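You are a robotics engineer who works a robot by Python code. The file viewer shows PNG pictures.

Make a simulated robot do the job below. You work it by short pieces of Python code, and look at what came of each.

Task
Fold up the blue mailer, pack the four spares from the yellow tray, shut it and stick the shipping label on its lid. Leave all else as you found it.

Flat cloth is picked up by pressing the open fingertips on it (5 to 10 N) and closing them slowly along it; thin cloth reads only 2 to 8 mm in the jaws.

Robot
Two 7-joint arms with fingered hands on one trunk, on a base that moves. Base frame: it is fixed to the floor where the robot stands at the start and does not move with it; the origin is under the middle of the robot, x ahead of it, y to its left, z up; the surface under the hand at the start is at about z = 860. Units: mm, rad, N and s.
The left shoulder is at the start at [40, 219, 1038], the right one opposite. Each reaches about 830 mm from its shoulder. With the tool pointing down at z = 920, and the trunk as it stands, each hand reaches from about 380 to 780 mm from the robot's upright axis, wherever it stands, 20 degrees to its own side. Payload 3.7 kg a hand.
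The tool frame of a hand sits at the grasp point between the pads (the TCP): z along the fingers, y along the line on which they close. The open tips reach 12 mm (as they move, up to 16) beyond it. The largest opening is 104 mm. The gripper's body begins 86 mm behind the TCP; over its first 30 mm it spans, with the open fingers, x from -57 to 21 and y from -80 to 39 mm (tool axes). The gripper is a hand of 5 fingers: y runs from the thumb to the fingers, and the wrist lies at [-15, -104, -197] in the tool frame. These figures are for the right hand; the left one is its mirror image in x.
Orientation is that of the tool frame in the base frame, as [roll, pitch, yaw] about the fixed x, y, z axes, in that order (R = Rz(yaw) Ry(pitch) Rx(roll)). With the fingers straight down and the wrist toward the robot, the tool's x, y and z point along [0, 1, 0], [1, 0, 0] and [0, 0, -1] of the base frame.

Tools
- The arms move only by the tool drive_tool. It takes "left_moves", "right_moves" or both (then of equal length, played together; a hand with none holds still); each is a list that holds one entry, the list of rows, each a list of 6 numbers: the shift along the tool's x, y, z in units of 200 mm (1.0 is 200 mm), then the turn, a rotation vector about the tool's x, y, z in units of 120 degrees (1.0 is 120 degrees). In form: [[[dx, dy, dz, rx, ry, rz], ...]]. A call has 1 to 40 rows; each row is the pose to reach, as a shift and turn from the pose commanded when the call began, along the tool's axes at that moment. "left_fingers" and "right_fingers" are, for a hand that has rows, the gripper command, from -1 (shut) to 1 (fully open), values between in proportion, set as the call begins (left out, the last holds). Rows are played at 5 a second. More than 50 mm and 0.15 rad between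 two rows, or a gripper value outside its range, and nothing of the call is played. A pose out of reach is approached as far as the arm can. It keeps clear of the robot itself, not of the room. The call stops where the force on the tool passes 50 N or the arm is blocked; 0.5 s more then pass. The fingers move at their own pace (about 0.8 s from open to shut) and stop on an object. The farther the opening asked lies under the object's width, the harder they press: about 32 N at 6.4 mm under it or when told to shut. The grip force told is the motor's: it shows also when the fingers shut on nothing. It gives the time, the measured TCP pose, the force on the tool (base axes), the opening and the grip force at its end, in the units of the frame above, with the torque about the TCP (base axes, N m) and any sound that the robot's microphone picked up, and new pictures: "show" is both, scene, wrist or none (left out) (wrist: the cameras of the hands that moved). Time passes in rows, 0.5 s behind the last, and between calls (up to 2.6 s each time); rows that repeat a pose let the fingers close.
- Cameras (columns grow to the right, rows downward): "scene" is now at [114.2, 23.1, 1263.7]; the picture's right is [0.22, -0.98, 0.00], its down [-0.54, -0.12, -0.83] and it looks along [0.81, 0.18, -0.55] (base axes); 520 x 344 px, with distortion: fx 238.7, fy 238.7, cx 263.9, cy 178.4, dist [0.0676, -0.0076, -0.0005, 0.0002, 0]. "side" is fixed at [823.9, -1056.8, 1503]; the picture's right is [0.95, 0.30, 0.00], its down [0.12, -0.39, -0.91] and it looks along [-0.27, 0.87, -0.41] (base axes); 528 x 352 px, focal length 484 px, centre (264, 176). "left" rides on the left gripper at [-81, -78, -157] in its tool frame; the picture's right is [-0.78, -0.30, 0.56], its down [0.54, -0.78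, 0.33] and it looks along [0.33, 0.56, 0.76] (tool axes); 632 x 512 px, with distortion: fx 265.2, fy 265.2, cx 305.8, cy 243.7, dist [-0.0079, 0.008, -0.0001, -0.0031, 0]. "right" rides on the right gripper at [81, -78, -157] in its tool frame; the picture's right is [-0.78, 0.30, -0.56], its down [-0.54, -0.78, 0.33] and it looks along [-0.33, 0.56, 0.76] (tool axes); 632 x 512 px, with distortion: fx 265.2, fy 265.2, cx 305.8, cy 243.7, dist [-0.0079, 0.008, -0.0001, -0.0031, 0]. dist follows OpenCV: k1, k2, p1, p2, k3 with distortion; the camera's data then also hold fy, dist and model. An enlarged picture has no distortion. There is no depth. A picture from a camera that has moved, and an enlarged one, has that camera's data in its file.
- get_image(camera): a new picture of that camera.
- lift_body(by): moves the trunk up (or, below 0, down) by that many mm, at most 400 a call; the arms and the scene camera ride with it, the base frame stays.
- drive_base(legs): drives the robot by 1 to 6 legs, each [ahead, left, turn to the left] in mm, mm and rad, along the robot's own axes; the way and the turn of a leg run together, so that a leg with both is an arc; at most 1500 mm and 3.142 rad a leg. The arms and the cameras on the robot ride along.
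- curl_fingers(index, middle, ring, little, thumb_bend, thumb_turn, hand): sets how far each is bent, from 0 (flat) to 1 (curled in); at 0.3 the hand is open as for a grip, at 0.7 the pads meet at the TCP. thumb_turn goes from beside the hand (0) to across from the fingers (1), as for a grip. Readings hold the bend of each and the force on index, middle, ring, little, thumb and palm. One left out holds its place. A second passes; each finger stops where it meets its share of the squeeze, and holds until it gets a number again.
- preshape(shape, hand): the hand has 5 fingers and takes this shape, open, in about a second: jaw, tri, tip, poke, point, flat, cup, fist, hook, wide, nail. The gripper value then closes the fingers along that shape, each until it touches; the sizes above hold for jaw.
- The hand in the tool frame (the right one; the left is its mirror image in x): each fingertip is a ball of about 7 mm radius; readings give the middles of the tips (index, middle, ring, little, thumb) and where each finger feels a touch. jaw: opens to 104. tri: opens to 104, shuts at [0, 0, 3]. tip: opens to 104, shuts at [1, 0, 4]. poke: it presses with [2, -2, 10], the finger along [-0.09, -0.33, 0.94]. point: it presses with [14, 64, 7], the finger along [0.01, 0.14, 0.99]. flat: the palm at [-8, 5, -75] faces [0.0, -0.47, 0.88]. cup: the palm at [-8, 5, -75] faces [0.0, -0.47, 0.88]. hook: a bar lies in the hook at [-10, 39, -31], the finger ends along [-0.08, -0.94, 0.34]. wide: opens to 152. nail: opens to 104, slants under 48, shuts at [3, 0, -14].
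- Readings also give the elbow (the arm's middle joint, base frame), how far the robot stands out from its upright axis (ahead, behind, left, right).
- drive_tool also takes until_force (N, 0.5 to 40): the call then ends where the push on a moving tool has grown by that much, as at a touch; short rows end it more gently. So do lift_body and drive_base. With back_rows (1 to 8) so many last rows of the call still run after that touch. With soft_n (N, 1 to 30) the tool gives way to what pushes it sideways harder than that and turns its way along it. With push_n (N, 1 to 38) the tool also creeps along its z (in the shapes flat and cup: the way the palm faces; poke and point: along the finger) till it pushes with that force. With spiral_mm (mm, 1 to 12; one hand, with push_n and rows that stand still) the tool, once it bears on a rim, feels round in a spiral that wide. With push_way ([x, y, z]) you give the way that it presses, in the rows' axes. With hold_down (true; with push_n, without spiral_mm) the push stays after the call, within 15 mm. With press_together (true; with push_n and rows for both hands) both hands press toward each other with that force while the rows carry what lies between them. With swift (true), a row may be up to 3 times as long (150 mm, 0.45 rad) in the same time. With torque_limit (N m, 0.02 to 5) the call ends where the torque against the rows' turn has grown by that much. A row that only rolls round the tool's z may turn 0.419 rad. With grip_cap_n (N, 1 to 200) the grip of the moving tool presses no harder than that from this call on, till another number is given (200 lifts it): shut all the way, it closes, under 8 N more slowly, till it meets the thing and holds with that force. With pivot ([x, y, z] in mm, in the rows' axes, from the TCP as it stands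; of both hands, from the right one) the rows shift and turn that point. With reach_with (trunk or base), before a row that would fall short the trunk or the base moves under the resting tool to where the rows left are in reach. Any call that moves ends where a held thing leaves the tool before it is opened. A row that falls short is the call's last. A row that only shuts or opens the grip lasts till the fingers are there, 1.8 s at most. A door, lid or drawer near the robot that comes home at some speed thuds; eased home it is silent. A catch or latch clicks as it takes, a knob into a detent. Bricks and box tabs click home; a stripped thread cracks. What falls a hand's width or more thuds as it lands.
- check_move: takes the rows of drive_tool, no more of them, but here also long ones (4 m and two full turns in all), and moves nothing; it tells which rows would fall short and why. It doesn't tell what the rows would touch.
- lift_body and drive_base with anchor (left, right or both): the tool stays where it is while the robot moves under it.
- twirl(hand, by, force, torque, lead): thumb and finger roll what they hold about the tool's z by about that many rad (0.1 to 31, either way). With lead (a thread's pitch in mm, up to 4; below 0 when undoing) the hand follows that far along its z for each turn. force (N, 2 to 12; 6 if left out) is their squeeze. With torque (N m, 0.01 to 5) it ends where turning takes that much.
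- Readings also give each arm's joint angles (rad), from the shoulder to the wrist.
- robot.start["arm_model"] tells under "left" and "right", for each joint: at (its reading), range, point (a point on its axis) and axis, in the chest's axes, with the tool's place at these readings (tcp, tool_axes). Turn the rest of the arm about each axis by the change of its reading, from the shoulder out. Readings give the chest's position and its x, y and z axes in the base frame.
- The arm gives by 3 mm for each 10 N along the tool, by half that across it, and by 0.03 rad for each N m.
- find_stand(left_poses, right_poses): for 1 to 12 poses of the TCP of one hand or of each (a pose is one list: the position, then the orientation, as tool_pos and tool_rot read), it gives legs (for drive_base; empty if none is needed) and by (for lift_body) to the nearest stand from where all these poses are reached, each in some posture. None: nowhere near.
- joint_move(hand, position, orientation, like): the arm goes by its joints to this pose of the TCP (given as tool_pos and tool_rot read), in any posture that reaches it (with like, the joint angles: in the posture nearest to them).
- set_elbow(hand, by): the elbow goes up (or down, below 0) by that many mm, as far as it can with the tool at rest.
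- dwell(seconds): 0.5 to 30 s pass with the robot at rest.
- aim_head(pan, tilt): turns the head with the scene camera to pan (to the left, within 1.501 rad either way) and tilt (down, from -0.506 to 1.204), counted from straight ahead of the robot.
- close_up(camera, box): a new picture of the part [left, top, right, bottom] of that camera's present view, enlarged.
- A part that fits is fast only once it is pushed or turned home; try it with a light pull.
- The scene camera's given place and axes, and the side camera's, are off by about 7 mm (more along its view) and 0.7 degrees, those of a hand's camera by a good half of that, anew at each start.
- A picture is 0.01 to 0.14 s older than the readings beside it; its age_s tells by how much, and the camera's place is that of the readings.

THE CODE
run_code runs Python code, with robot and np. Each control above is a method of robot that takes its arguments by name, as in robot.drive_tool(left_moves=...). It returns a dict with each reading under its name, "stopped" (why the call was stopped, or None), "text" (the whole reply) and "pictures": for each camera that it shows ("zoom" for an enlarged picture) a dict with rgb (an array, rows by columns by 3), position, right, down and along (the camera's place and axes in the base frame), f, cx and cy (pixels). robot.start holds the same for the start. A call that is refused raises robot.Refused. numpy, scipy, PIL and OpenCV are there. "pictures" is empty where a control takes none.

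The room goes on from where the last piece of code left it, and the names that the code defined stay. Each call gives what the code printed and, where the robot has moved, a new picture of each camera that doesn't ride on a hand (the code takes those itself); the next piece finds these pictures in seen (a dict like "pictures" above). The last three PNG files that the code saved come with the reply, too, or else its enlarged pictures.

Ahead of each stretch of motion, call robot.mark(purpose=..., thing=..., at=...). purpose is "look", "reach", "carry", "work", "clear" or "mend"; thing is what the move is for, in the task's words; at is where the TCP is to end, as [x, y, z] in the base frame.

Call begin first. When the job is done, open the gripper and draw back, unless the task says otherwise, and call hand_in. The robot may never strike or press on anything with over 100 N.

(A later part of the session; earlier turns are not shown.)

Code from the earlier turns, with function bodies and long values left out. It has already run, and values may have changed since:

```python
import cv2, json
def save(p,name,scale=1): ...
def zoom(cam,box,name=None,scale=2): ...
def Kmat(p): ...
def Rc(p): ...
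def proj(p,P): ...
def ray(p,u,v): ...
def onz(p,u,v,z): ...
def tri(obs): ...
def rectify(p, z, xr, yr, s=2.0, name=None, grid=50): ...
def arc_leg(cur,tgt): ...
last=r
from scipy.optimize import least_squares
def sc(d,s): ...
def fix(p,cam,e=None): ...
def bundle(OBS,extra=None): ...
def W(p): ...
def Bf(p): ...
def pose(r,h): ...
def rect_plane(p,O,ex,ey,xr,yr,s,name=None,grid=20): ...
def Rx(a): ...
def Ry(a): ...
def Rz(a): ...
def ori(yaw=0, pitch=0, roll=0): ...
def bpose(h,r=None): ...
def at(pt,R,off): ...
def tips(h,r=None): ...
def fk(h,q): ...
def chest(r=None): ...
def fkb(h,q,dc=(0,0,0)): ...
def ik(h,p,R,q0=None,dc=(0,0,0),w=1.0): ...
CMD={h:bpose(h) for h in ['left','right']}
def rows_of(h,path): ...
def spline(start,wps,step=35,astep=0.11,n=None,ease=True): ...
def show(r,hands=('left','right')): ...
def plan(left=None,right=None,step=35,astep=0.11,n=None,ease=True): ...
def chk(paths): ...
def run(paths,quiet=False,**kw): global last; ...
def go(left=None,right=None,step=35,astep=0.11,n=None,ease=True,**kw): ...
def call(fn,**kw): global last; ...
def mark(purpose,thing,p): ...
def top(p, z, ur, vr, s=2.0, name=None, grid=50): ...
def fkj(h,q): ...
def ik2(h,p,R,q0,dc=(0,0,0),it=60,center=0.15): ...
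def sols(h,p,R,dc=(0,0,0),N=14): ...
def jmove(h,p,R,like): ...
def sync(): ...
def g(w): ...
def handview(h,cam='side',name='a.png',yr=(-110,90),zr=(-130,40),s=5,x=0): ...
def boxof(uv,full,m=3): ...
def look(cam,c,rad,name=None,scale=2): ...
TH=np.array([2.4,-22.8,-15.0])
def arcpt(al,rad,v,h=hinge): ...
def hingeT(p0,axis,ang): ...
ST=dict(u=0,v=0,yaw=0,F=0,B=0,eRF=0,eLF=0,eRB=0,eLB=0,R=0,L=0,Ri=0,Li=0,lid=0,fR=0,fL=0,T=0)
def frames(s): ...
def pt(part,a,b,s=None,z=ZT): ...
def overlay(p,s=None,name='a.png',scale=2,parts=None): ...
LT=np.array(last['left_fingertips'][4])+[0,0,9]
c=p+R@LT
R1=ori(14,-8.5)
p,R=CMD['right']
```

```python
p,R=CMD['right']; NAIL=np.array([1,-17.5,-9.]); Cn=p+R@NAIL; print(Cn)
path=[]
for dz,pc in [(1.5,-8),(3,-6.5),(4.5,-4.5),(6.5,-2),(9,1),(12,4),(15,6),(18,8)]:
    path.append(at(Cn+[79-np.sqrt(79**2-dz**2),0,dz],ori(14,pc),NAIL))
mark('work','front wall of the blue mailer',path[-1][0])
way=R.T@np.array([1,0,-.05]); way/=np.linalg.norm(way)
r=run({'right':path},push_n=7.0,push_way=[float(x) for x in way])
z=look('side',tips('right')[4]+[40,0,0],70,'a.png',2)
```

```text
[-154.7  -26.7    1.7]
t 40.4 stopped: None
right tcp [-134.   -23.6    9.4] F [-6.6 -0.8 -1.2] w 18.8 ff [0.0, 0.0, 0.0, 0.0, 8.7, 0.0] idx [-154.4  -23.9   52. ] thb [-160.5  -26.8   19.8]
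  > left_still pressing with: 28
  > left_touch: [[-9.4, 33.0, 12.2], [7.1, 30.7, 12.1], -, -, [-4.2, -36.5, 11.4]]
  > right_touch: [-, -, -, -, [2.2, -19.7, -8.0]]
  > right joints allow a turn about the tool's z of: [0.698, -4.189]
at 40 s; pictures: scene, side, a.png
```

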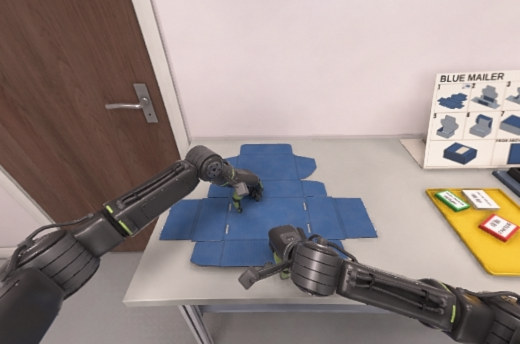

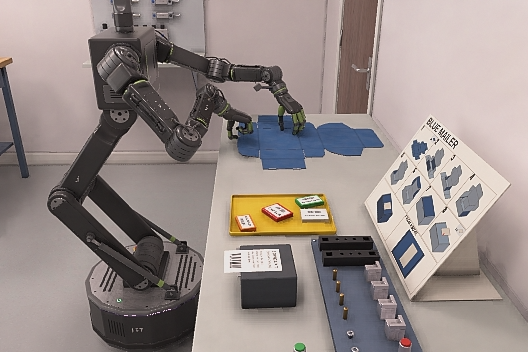

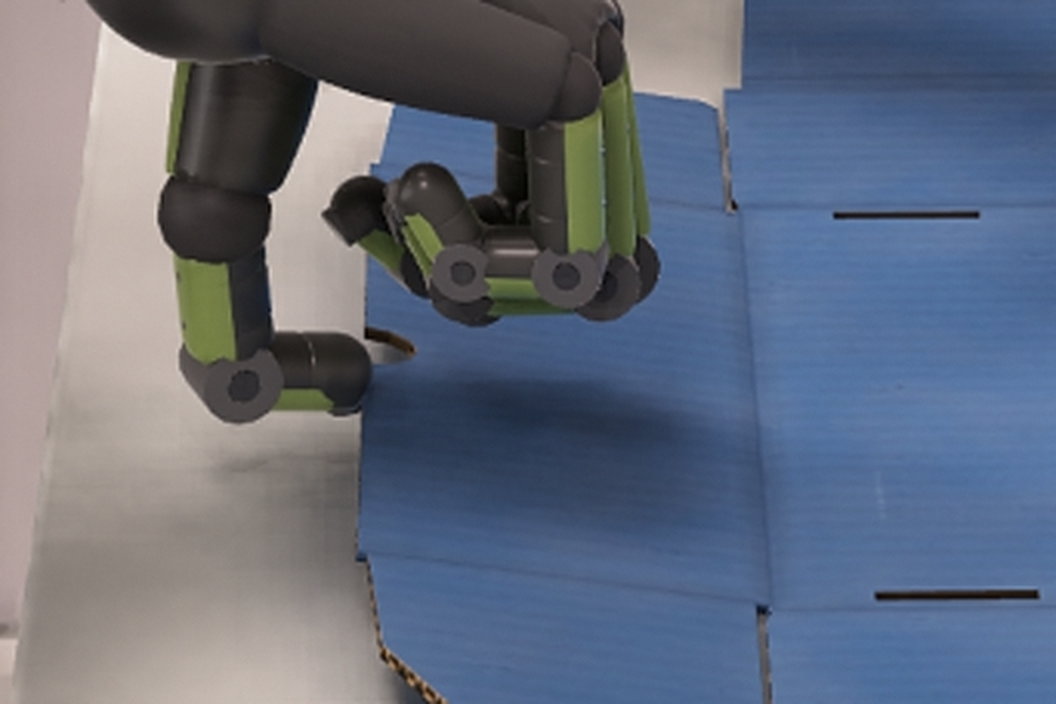

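```python
print(last['right_fingertips'][4])
p,R=CMD['right']; NAIL=np.array([2,-19.5,-7.]); Cn=p+R@NAIL; print(Cn)
hinge=np.array([-78.0,2.4]); r0=np.hypot(Cn[0]-hinge[0],Cn[2]-hinge[1]); a0=np.degrees(np.arctan2(Cn[2]-hinge[1],hinge[0]-Cn[0])); print(r0,a0)
path=[at(arcpt(a,r0,Cn[1],hinge),ori(14+(a-a0)*.2,8+(a-a0)*.5),NAIL) for a in a0+np.array([2,5,9,14,19,24,29,33,36])]
chk({'right':path})
mark('work','front wall of the blue mailer',path[-1][0])
way=R.T@np.array([np.cos(.45),0,-np.sin(.45)])
r=run({'right':path},push_n=6.0,push_way=[float(x) for x in way])
print(last['right_fingertips'][4])
z=look('side',tips('right')[4]+[30,0,-10],70,'a.png',2)
```

```text
[3.3, -24.9, -13.7]
[-154.1  -26.6   13.8]
76.9721132542449 8.530183019314864
every row is in reach
right fingertips at the last pose, as now bent (base frame): [[228.0, 541.0, 954.0], [243.0, 536.0, 960.0], [249.0, 520.0, 966.0], [253.0, 509.0, 971.0], [232.0, 542.0, 921.0]]
t 42.8 stopped: None
right tcp [-114.1  -22.1   59. ] F [-2.6  1.4 -2.5] w 18.4 ff [0.1, 0.0, 0.0, 0.0, 4.2, 0.0] idx [-146.1  -29.6   93. ] thb [-141.8  -29.3   60.3]
  > left_still pressing with: 28
  > left_touch: [[-9.5, 32.4, 11.6], [8.5, 30.4, 11.5], -, -, [-3.9, -34.8, 12.4]]
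  > right_touch: [-, -, -, -, [-0.6, -19.6, -7.4]]
  > right joints allow a turn about the tool's z of: [1.222, -1.222]
[3.3, -24.9, -13.7]
at 43 s; pictures: scene, side, a.png
```

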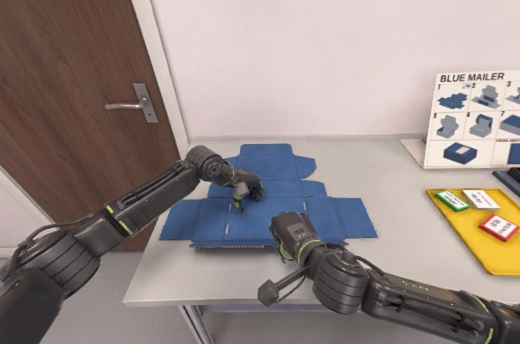

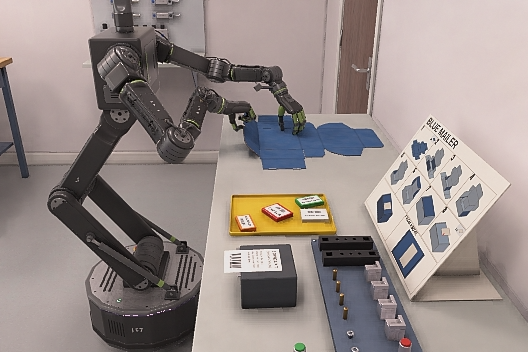

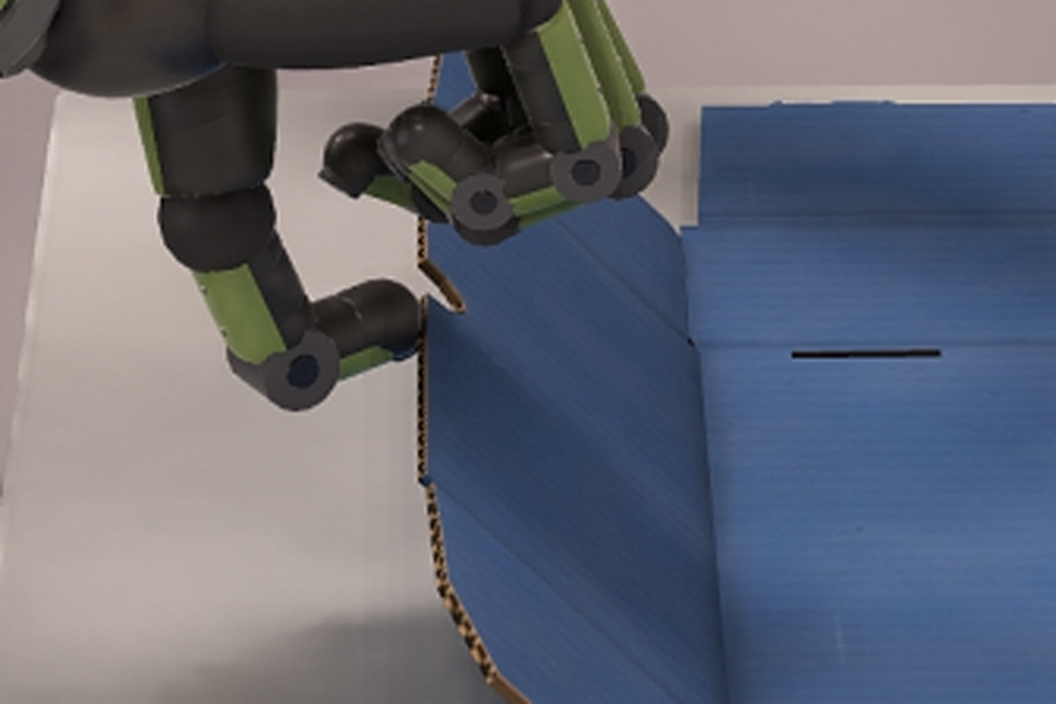

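```python
TH=np.array([3.0,-24.0,-15.0]); hinge=np.array([-78.0,2.4])
def behind(al,rho,v,h=hinge,off=9.5): return arcpt(al-np.degrees(np.arcsin(off/rho)),rho,v,h)
wp=[(52,80,-30,22,25),(60,73,-33,24,21),(72,71,-39,28,14),(85,71,-46,32,7),(98,71,-53,36,0),(110,71,-58,40,-6),(122,71,-62,43,-12)]
pth=plan(right=[at(behind(a,rho,v),ori(yw,pc),TH) for a,rho,v,yw,pc in wp],step=14,astep=.07)
chk(pth); print(len(pth['right']))
mark('work','front wall of the blue mailer',pth['right'][-1][0])
r=run(pth)
ST.update(F=122)
z=look('side',[-50,0,40],110); overlay(z,name='a.png',scale=2,parts=['base','F','eRF','eLF'])
```

```text
every row is in reach
right fingertips at the last pose, as now bent (base frame): [[335.0, 557.0, 955.0], [352.0, 560.0, 955.0], [366.0, 551.0, 963.0], [376.0, 547.0, 970.0], [329.0, 541.0, 927.0]]
13
t 45.9 stopped: None
right tcp [-31.7 -49.2  50.1] F [-4.1  1.   1.9] w 17.0 ff [0.0, 0.0, 0.0, 0.1, 3.4, 0.0] idx [-38.2 -49.   96.9] thb [-49.3 -59.6  70.1]
  > left_still pressing with: 28
  > left_touch: [[-9.1, 33.7, 12.3], [7.8, 33.3, 13.1], -, -, [-3.7, -34.7, 11.0]]
  > right_touch: [-, -, -, -, [-0.4, -18.3, -7.2]]
  > right joints allow a turn about the tool's z of: [2.094, -1.396]
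at 46 s; pictures: scene, side, a.png
```

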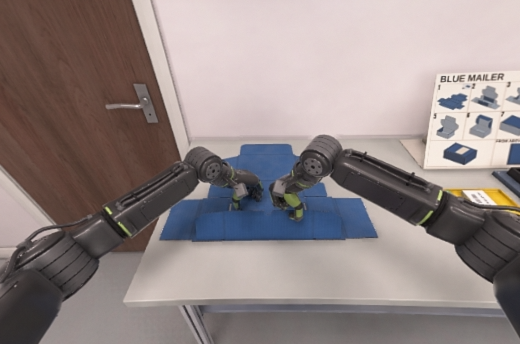

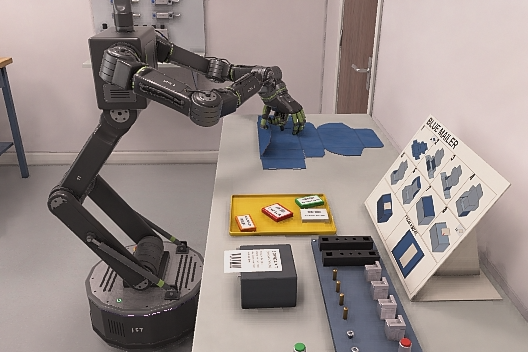

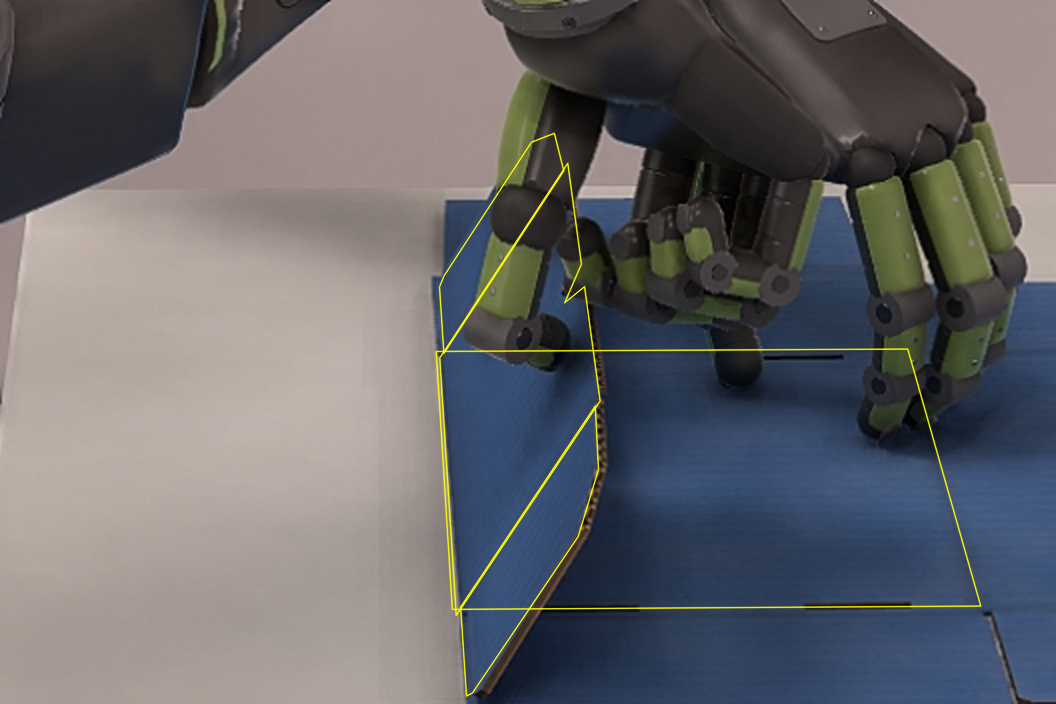

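```python
wp=[(108,71,-62,42,-8),(92,72,-62,40,-3),(76,74,-62,38,2)]
pth=plan(right=[at(behind(a,rho,v),ori(yw,pc),TH) for a,rho,v,yw,pc in wp],step=16,astep=.08)
mark('clear','front wall of the blue mailer',pth['right'][-1][0])
r=run(pth)
ST.update(F=90)
z=look('side',[-50,0,40],110); overlay(z,name='a.png',scale=2,parts=['base','F','eRF','eLF'])
```

```text
t 48.3 stopped: None
right tcp [-82.8 -49.4  58.1] F [ 0.7 -0.   0.6] w 17.1 ff [0.0, 0.0, 0.1, 0.1, 0.0, 0.1] idx [-98.2 -55.8 102.3] thb [-102.   -63.2   72.1]
  > left_still pressing with: 28
  > left_touch: [[-10.0, 34.7, 12.5], [8.0, 30.9, 12.6], -, -, [-4.1, -36.7, 11.9]]
  > right joints allow a turn about the tool's z of: [2.443, -3.316]
at 48 s; pictures: scene, side, a.png
```

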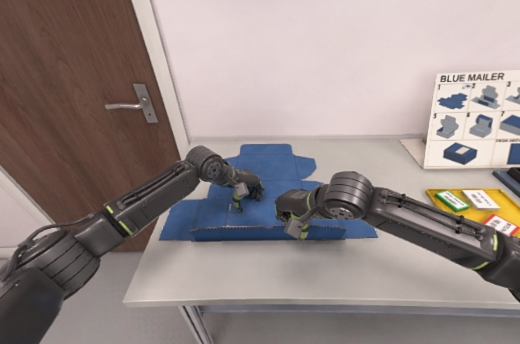

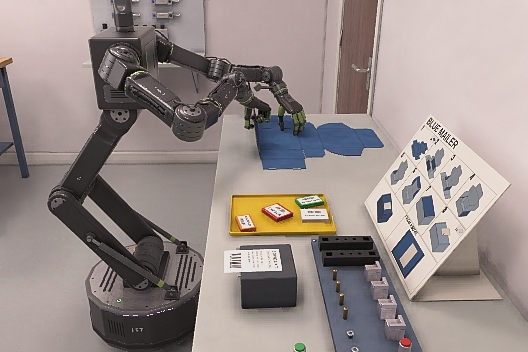

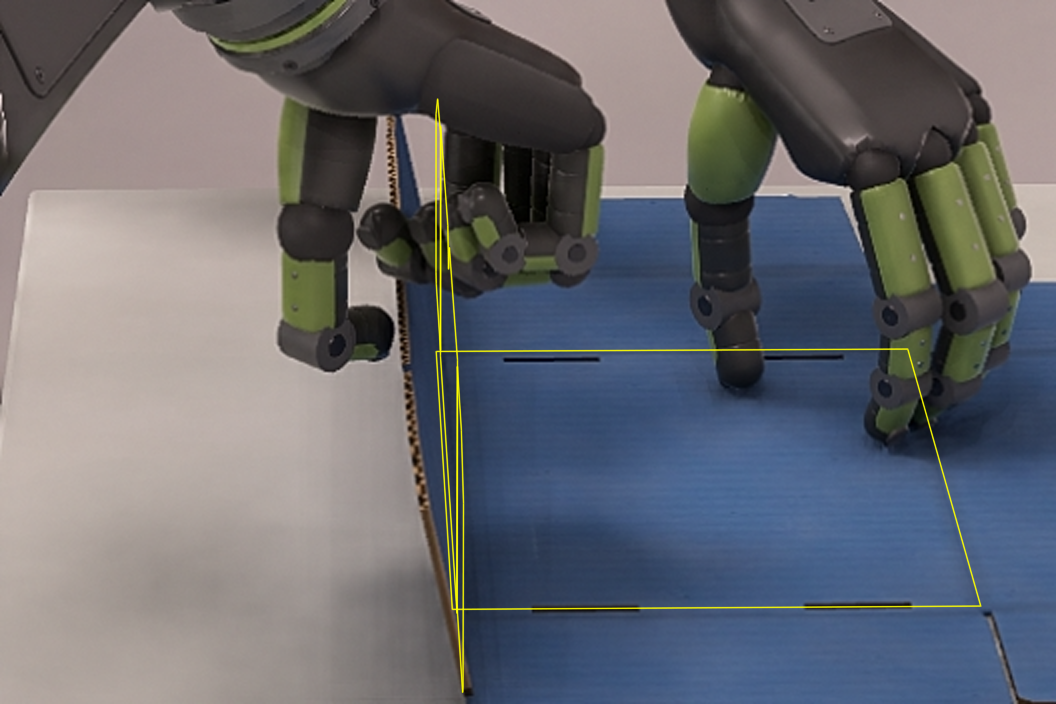

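```python
wp=[(90,71,-68,41,-3),(110,71,-70,44,-10),(126,71,-70,45,-16),(136,71,-70,45,-19)]
pth=plan(right=[at(behind(a,rho,v),ori(yw,pc),TH) for a,rho,v,yw,pc in wp],step=18,astep=.09)
mark('work','front wall of the blue mailer',pth['right'][-1][0])
r=run(pth)
ST.update(F=136)
z=look('side',[-50,0,40],110); overlay(z,name='a.png',scale=2,parts=['base','F','eRF','eLF'])
wp=[(120,71,-70,45,-14),(100,72,-70,45,-7),(82,76,-70,45,-2),(80,95,-74,45,0)]
pth=plan(right=[at(behind(a,rho,v),ori(yw,pc),TH) for a,rho,v,yw,pc in wp],step=20,astep=.09)
mark('clear','front wall of the blue mailer',pth['right'][-1][0])
r=run(pth)
ST.update(F=90)
z=look('side',[-50,0,40],110); overlay(z,name='b.png',scale=2,parts=['base','F','eRF','eLF'])
```

```text
t 50.0 stopped: None
right tcp [-17.2 -58.7  38.8] F [-4.8  1.3  2.2] w 17.8 ff [0.1, 0.0, 0.1, 0.0, 4.8, 0.0] idx [-19.9 -53.4  85.5] thb [-33.  -68.6  59.8]
  > left_still pressing with: 28
  > left_touch: [[-10.4, 36.0, 10.9], [7.5, 29.7, 11.7], -, -, [-3.9, -35.5, 12.1]]
  > right_touch: [-, -, -, -, [1.0, -19.3, -7.6]]
  > right joints allow a turn about the tool's z of: [1.745, -1.047]
t 51.7 stopped: None
right tcp [-81.7 -59.3  79.7] F [ 0.6 -0.9 -0.4] w 16.1 ff [0.0, 0.0, 0.0, 0.0, 0.0, 0.0] idx [-95.6 -66.1 125.2] thb [-99.  -74.4  94.9]
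  > left_still pressing with: 28
  > left_touch: [[-9.9, 35.5, 11.9], [7.5, 29.6, 12.3], -, -, [-3.6, -36.5, 12.0]]
  > right joints allow a turn about the tool's z of: [2.618, -3.142]
at 52 s; pictures: scene, side, a.png, b.png
```

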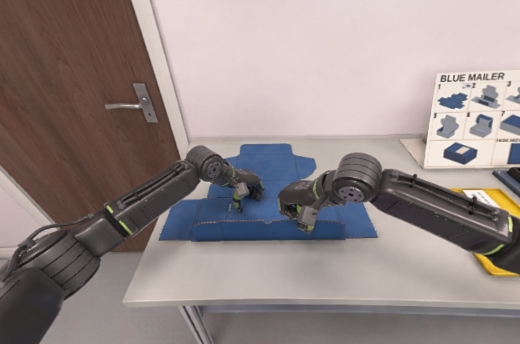

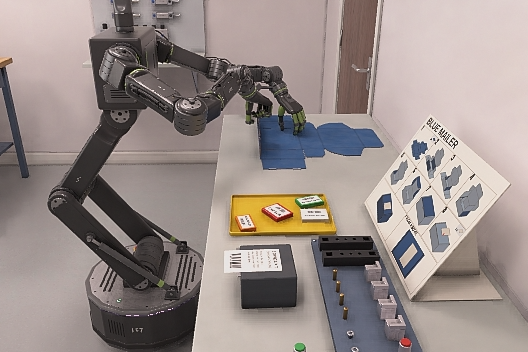

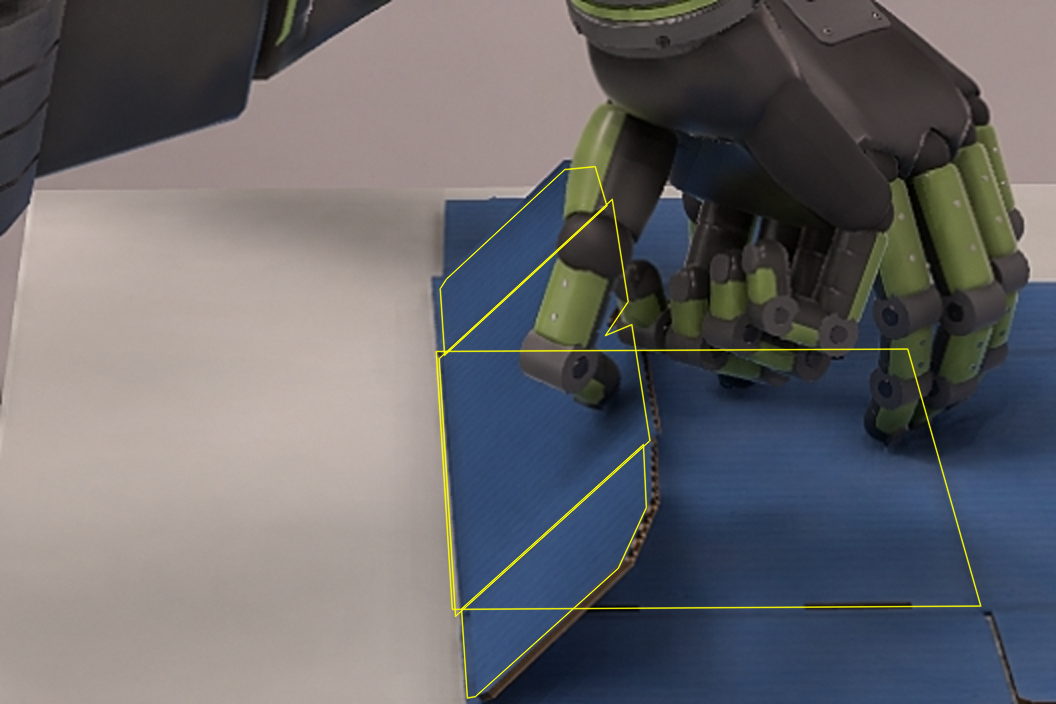

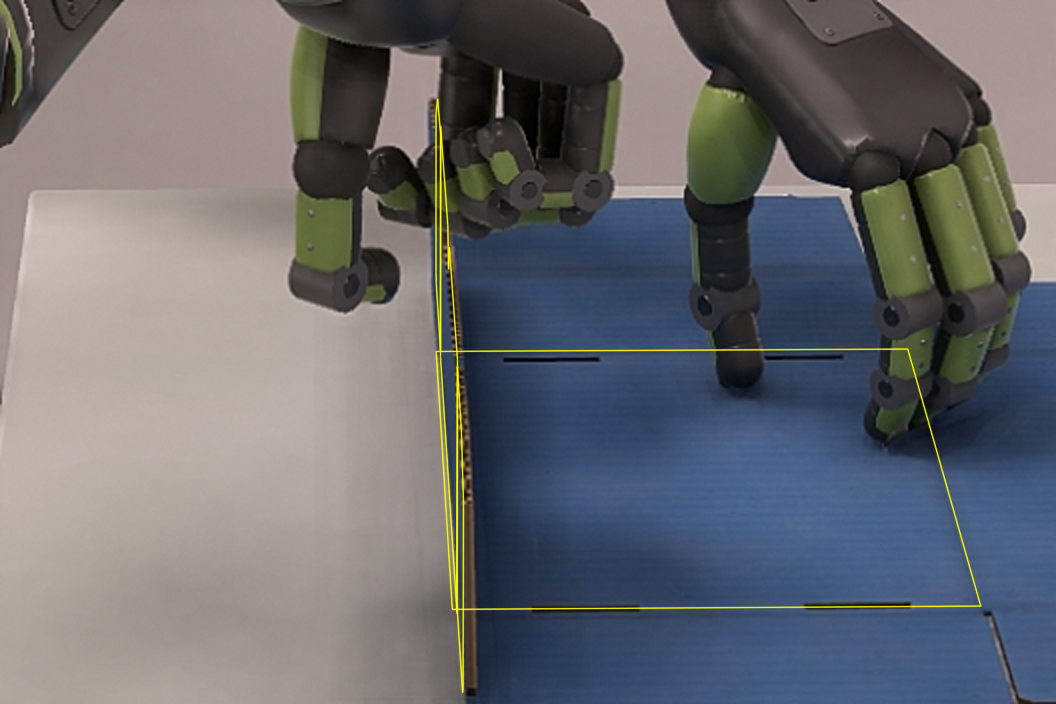

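```python
ST.update(F=90.5,u=1.0,v=-0.5,yaw=0.3)
pth=plan(left=[(np.array([35,56,60.]),ori(-42,0)),(np.array([10,50,106.]),ori(-30,0)),(np.array([-60,30,108.]),ori(-6,0)),(np.array([-76,25,95.]),ori(0,0)),(np.array([-77,25,60.]),ori(0,0))],
         right=[(np.array([-80,-110,115.]),ori(48,3)),(np.array([-50,-230,130.]),ori(58,12)),(np.array([-10,-310,110.]),ori(66,20))],step=30,astep=.1)
print(len(pth['left'])); chk(pth)
mark('reach','front wall of the blue mailer',[-77,25,60])
r=run(pth)
r=call('preshape',shape='flat',hand='right'); print(r['right_fingertips'],r['right_bend'])
z=look('side',[-50,0,40],130); overlay(z,name='a.png',scale=2)
z=look('scene',bpose('right')[0],110,'b.png')
```

```text
11
every row is in reach
left fingertips at the last pose, as now bent (base frame): [[303.0, 621.0, 896.0], [295.0, 637.0, 897.0], [292.0, 652.0, 901.0], [288.0, 667.0, 913.0], [239.0, 605.0, 899.0]]
right fingertips at the last pose, as now bent (base frame): [[442.0, 293.0, 1007.0], [457.0, 301.0, 1013.0], [472.0, 294.0, 1019.0], [483.0, 290.0, 1025.0], [445.0, 295.0, 976.0]]
t 54.4 stopped: None
left tcp [-80.9  27.1  42.7] F [ 0.1 -0.7 -0.1] w 49.3 ff [0.0, 0.0, 0.0, 0.1, 0.4, 0.0] idx [-49.5  21.5  37.5] thb [-113.3   26.4   40.4]
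right tcp [  -6.5 -309.9  110. ] F [-0.5 -0.  -0.3] w 16.1 ff [0.1, 0.1, 0.1, 0.0, 0.1, 0.0] idx [ -23.1 -334.6  147.7] thb [ -18.8 -333.7  116.4]
  > left_touch: [-, -, -, -, [-0.8, -49.4, -13.9]]
  > left joints allow a turn about the tool's z of: [3.84, -1.92]
  > right joints allow a turn about the tool's z of: [4.189, -1.047]
[[11.3, 90.7, -19.5], [-11.2, 102.9, -16.0], [-33.1, 89.7, -17.6], [-57.2, 66.1, -27.3], [46.2, 53.0, -45.1]] [0.05, 0.03, 0.07, 0.16, 0.34, 0.19]
at 55 s; pictures: scene, side, a.png, b.png
```

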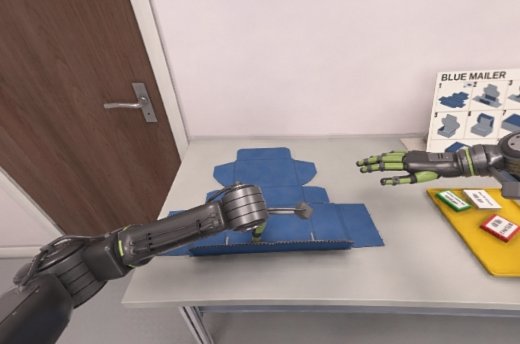

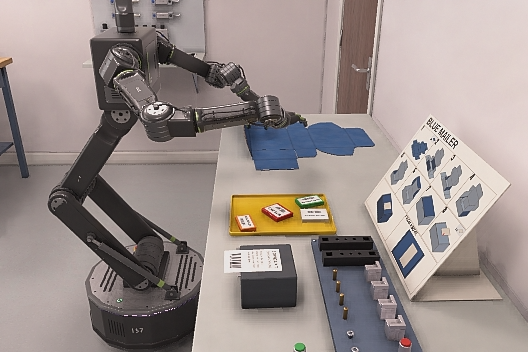

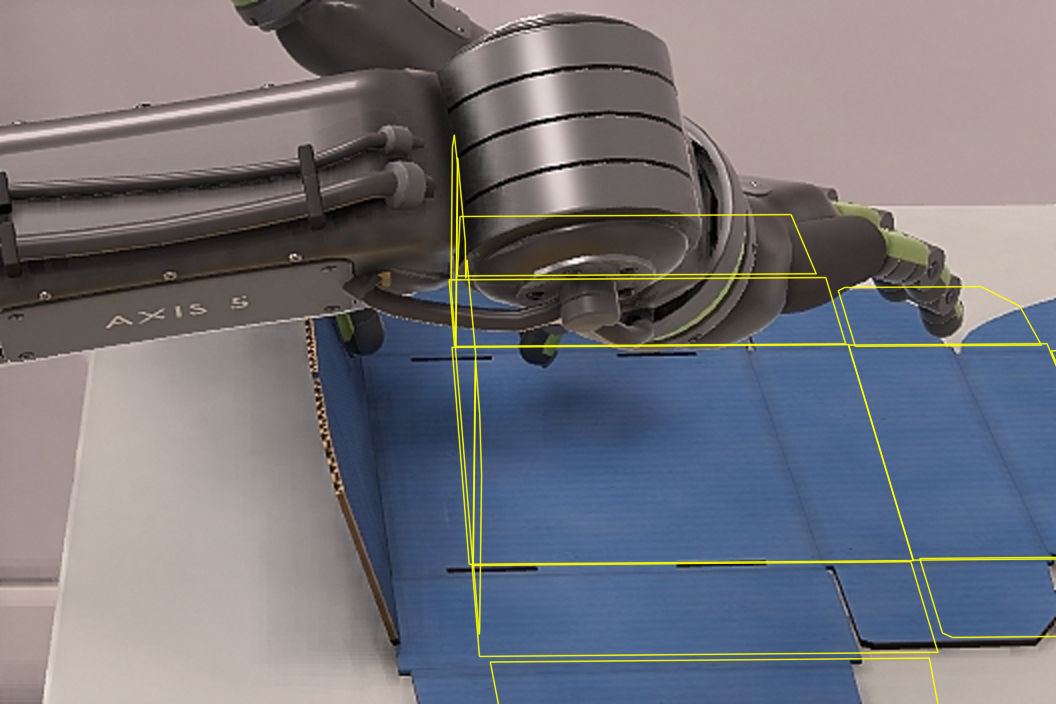

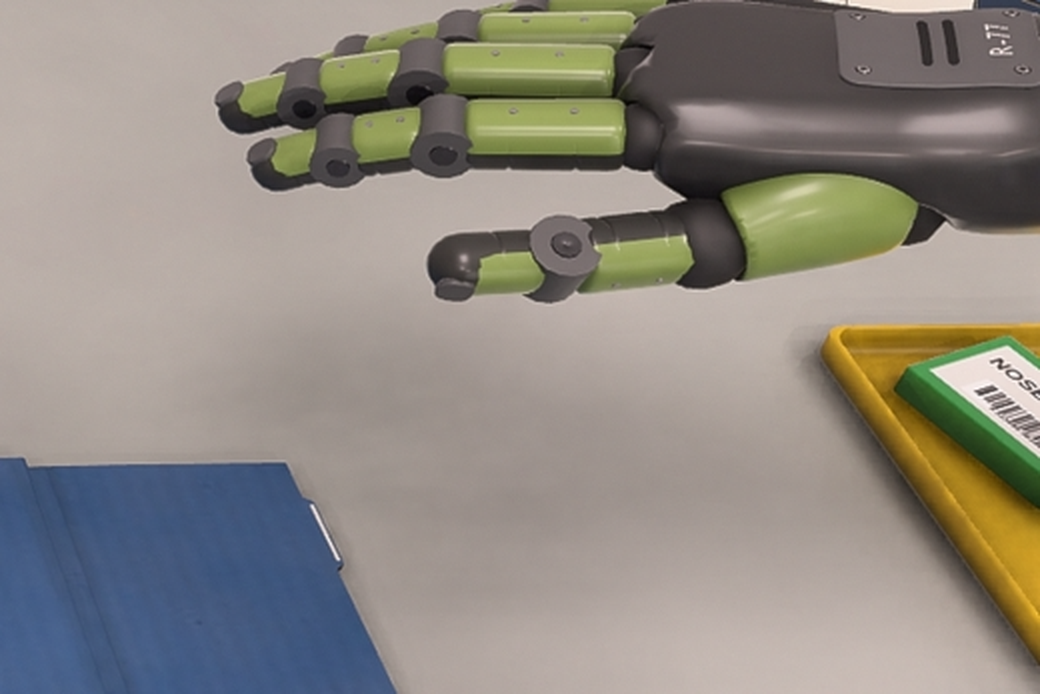

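```python
import re
def cmdsync(hs=('left','right'),verbose=False):
    r=robot.check_move(**{h+'_moves':[[[0,0,0,0,0,0]]] for h in hs})
    for h in hs:
        l=[x for x in r['text'].split('\n') if x.startswith(h+' fingertips')][0]
        T=np.array([Bf(x) for x in json.loads(l.split(': ')[1])]); f=np.array(last[h+'_fingertips'])
        R=CMD[h][1]; p=(T-f@R.T).mean(0)
        if verbose: print(h,'cmd',p,'kept',CMD[h][0],'meas',bpose(h)[0],'resid',np.abs(T-f@R.T-p).max().round(1))
        CMD[h]=(p,R)
CMD['left']=(CMD['left'][0],ori(0,0)); cmdsync(verbose=True)
mark('mend','front wall of the blue mailer',[-85,27,108])
r=go(left=[(np.array([-68,27,65.]),ori(0,0)),(np.array([-80,27,108.]),ori(0,0))],step=20)
zs=look('side',[-80,0,40],110,'a.png',2)
zc=look('scene',[-30,0,0],230,'b.png',2.4)
```

```text
left cmd [-78.4  28.   42.2] kept [-80.9  27.1  42.7] meas [-78.6  27.   43. ] resid 1.4
right cmd [  -8.7 -309.5  111.5] kept [ -10. -310.  110.] meas [  -7. -310.  110.] resid 0.7
t 57.4 stopped: None
left tcp [-79.6  25.5 108.7] F [ 0.   0.4 -0.4] w 49.9 ff [0.1, 0.1, 0.1, 0.1, 0.0, 0.0] idx [-48.3  19.9 103.4] thb [-112.1   24.8  106.4]
  > left joints allow a turn about the tool's z of: [3.84, -1.92]
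at 57 s; pictures: scene, side, a.png, b.png
```

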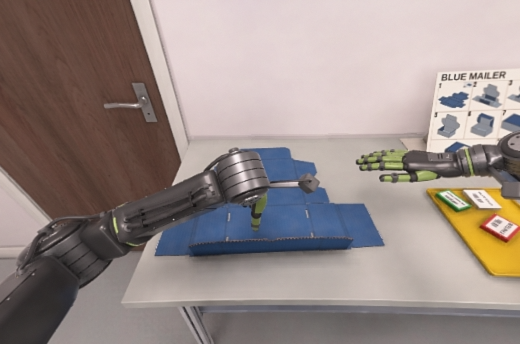

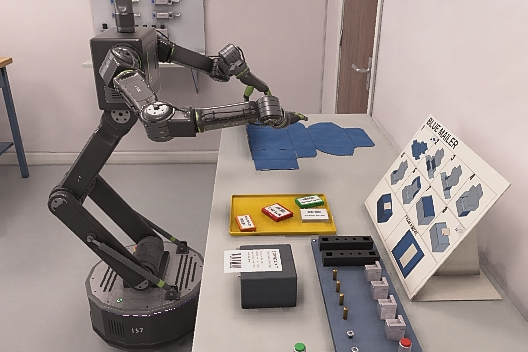

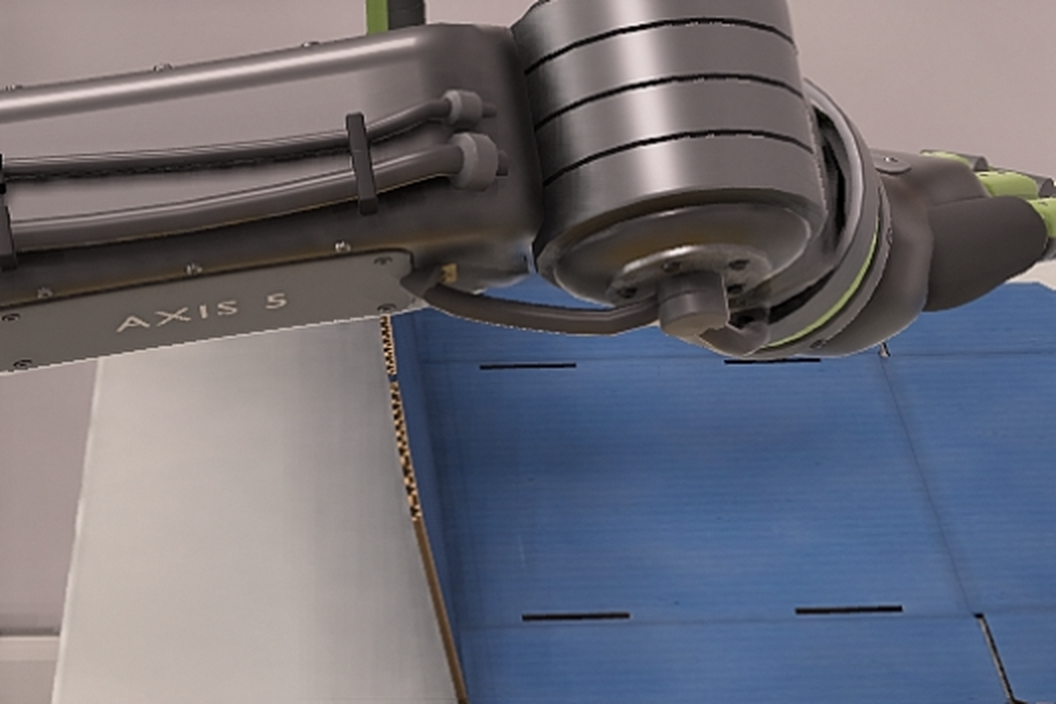

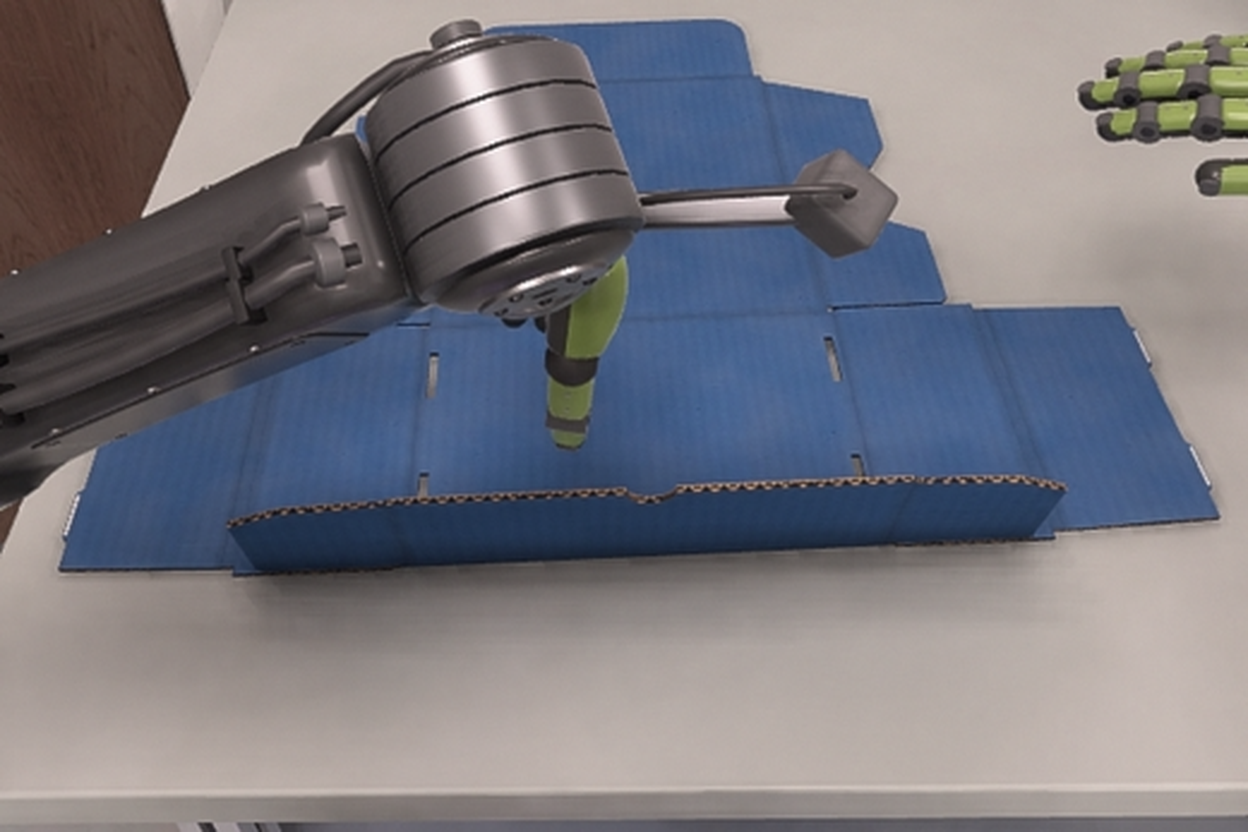

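```python
ZT=3.3; HZ=2.0
NP={}
for sd,k in (('R',-1),('L',1)):
    for fb,j in (('F',-1),('B',1)):
        NP['s'+sd+fb]=('base',j*40.6,k*111.6); NP['b'+sd+fb]=('base',j*78.5,k*116); NP[sd+'i'+fb]=(sd+'i',j*70.7,k*285); NP[sd+'o'+fb]=(sd,j*77.5,k*200)
        NP['e'+sd+fb+'1']=('e'+sd+fb,j*140,k*187); NP['e'+sd+fb+'2']=('e'+sd+fb,j*152.7,k*162); NP['e'+sd+fb+'0']=('e'+sd+fb,j*82.5,k*186)
    NP['fw'+sd]=('F',-157.5,k*115.5); NP['bw'+sd]=('B',157.5,k*115.5); NP['n'+sd]=('F',-157.5,k*11.3); NP['lid'+sd]=('lid',308,k*107)
    NP['f'+sd+'1']=('f'+sd,223.4,k*178.5); NP['f'+sd+'2']=('f'+sd,275.6,k*178.7); NP['T'+sd]=('T',384,k*82); NP['Tc'+sd]=('T',378.5,k*95.5)
def fit(obs,keys,z=ZT,draw=True):
    def res(x):
        s=dict(ST); s.update(zip(keys,x)); F=frames(s); out=[]
        for p,scale,d in obs:
            for k,uv in d.items():
                part,a,b=NP[k]; P=W((F[part]@np.array([a,b,z,1]))[:3])
                dist=np.linalg.norm(P-p['position'])
                out+=list((proj(p,P)[0]-((np.array(uv)+.5)/scale-.5))*dist/p['f'])
        return np.r_[out,0.003*(x-np.array([ST[k] for k in keys]))]
    s=least_squares(res,[float(ST[k]) for k in keys],loss='soft_l1')
    ST.update({k:round(float(v),1) for k,v in zip(keys,s.x)}); print({k:ST[k] for k in keys},'rms mm',np.sqrt(np.mean(s.fun**2)).round(2),'max',np.abs(s.fun).max().round(1))
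fit([(zs,2,dict(sLF=(528,366),sLB=(772,361),sRF=(576,616),sRB=(848,609),eRF1=(417,517))),
     (zc,2.4,dict(LiF=(60,570),RiF=(1218,517),RiB=(1118,307),sRB=(832,359),sLB=(433,375),nL=(625,489),nR=(680,487),eRF1=(1063,486),eLF1=(229,523),fR2=(867,99)))],['u','v','yaw','F','eRF','eLF'])
```

```text
{'u': -32.9, 'v': -4.3, 'yaw': 2.4, 'F': 79.1, 'eRF': -0.5, 'eLF': 0.2} rms mm 0.62 max 1.6
at 57 s; pictures: none, as the robot has not moved
```

```python
c=pt('F',-78.5-56,22,z=HZ); print(c)
Rg=ori(2.4,7)
mark('reach','front wall of the blue mailer',c)
r=go(left=[(c+[-6,0,52],Rg)],right=[(np.array([20,-330,100.]),ori(62,20))],step=20)
r=call('lift_body',by=-50); show(r); print(chest()[0]); 
CMD['left']=(bpose('left')[0],Rg); CMD['right']=(bpose('right')[0],ori(62,20)); cmdsync(verbose=True)
z=look('left',c,70,'a.png',1.5)
```

```text
[-122.8   14.    57. ]
t 58.7 stopped: None
left tcp [-128.7   12.4  110. ] F [-0.9 -1.   0.1] w 49.9 ff [0.1, 0.0, 0.0, 0.1, 0.0, 0.0] idx [-96.7   8.1 108.8] thb [-160.6   10.4  103.6]
right tcp [  22.4 -330.2   97.5] F [ 1.2  0.1 -0.4] w 95.9 ff [0.1, 0.1, 0.0, 0.0, 0.1, 0.0] idx [  49.6 -252.4  153.9] thb [   3.2 -278.5  160.3]
  > left joints allow a turn about the tool's z of: [4.363, -1.396]
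  > right joints allow a turn about the tool's z of: [3.84, -0.524]
t 59.9 stopped: None
left tcp [-128.7   11.8   59.9] F [ 0.1  0.5 -0.4] w 49.9 ff [0.1, 0.1, 0.1, 0.1, 0.0, 0.0] idx [-96.7   7.6  58.6] thb [-160.5    9.9   53.6]
right tcp [  22.7 -331.4   46. ] F [ 0.3  1.2 -0.5] w 95.9 ff [0.0, 0.0, 0.0, 0.0, 0.0, 0.0] idx [  49.9 -253.6  102.4] thb [   3.4 -279.7  108.8]
[-553.4    7.3  269.6]
left cmd [-127.9   12.5   60. ] kept [-128.7   11.8   59.9] meas [-128.7   11.8   59.9] resid 1.3
right cmd [  20.4 -329.7   49.2] kept [  22.7 -331.4   46. ] meas [  22.7 -331.4   46. ] resid 0.8
at 60 s; pictures: scene, side, a.png
```

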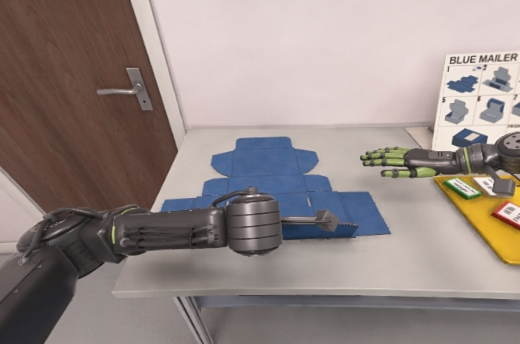

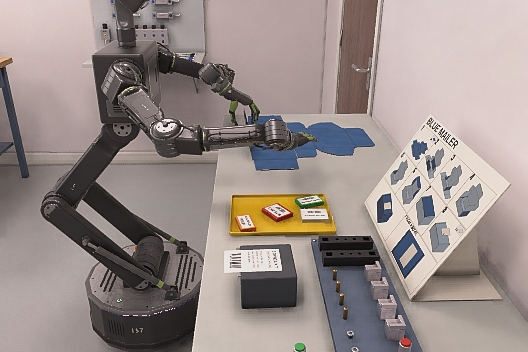

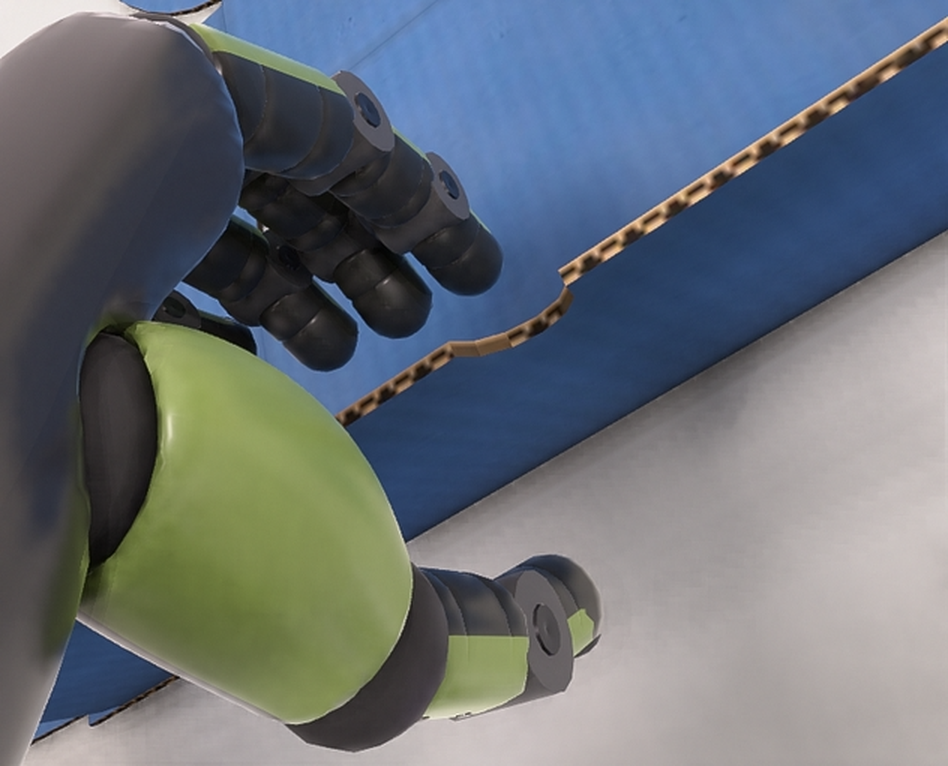

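```python
mark('work','front wall of the blue mailer',c)
cg=c+[-0.5,0,0]
r=run({'left':[(cg+[-2,0,1],Rg),(cg,Rg),(cg,Rg),(cg,Rg)]},left_fingers=-1,grip_cap_n=16)
MID=np.array(last['right_fingertips'][1])
pth=plan(left=[(cg+[-12,1,22],ori(2,5.5)),(np.array([-160,18,112.]),ori(1,3)),(np.array([-190,20,135.]),ori(0,1))],right=[at([95,-245,70],ori(62,20),MID),at([108,-222,25],ori(62,20),MID)],step=20)
chk(pth)
mark('carry','blue mailer',[-190,20,135])
r=run(pth)
zs=look('side',[50,-50,30],200,'a.png',2.4)
zr=look('right',[120,-180,15],80,'b.png',1.5)
```

```text
t 61.2 stopped: None
left tcp [-123.7   14.4   56.9] F [ 0.8 -0.8  0. ] w 13.6 ff [0.6, 0.0, 0.0, 0.0, 0.0, 0.0] idx [-113.8    8.1   52.9] thb [-141.8   13.5   52.1]
  > left_mean force: [-0.08, 0.06, -0.23]
  > left_touch: [[-5.9, 2.8, 5.5], -, -, -, -]
  > right_mean force: [0.16, -0.04, 0.0]
  > left joints allow a turn about the tool's z of: [4.363, -1.396]
every row is in reach
left fingertips at the last pose, as now bent (base frame): [[179.0, 567.0, 991.0], [179.0, 585.0, 991.0], [171.0, 599.0, 995.0], [172.0, 615.0, 1008.0], [154.0, 564.0, 992.0]]
right fingertips at the last pose, as now bent (base frame): [[505.0, 435.0, 886.0], [530.0, 443.0, 885.0], [550.0, 431.0, 887.0], [568.0, 402.0, 890.0], [470.0, 394.0, 894.0]]
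t 63.9 stopped: None
left tcp [-187.1   18.   136.9] F [-0.3  0.  -0.8] w 1.1 ff [8.6, 3.3, 1.2, 0.0, 13.1, 0.1] idx [-180.2   12.7  133.4] thb [-193.4   16.8  134.5]
right tcp [  55.  -299.5  -29. ] F [0.3 0.2 0. ] w 95.9 ff [0.0, 0.1, 0.0, 0.0, 0.1, 0.0] idx [  82.3 -221.6   27.2] thb [  35.8 -247.5   33.6]
  > left_touch: [[-6.2, 3.2, 3.0], [10.3, 0.3, 3.2], [26.3, -2.0, 0.2], -, [0.6, -1.3, 2.5]]
  > left joints allow a turn about the tool's z of: [4.538, -1.92]
  > right joints allow a turn about the tool's z of: [0.698, -0.349]
at 64 s; pictures: scene, side, a.png, b.png
```

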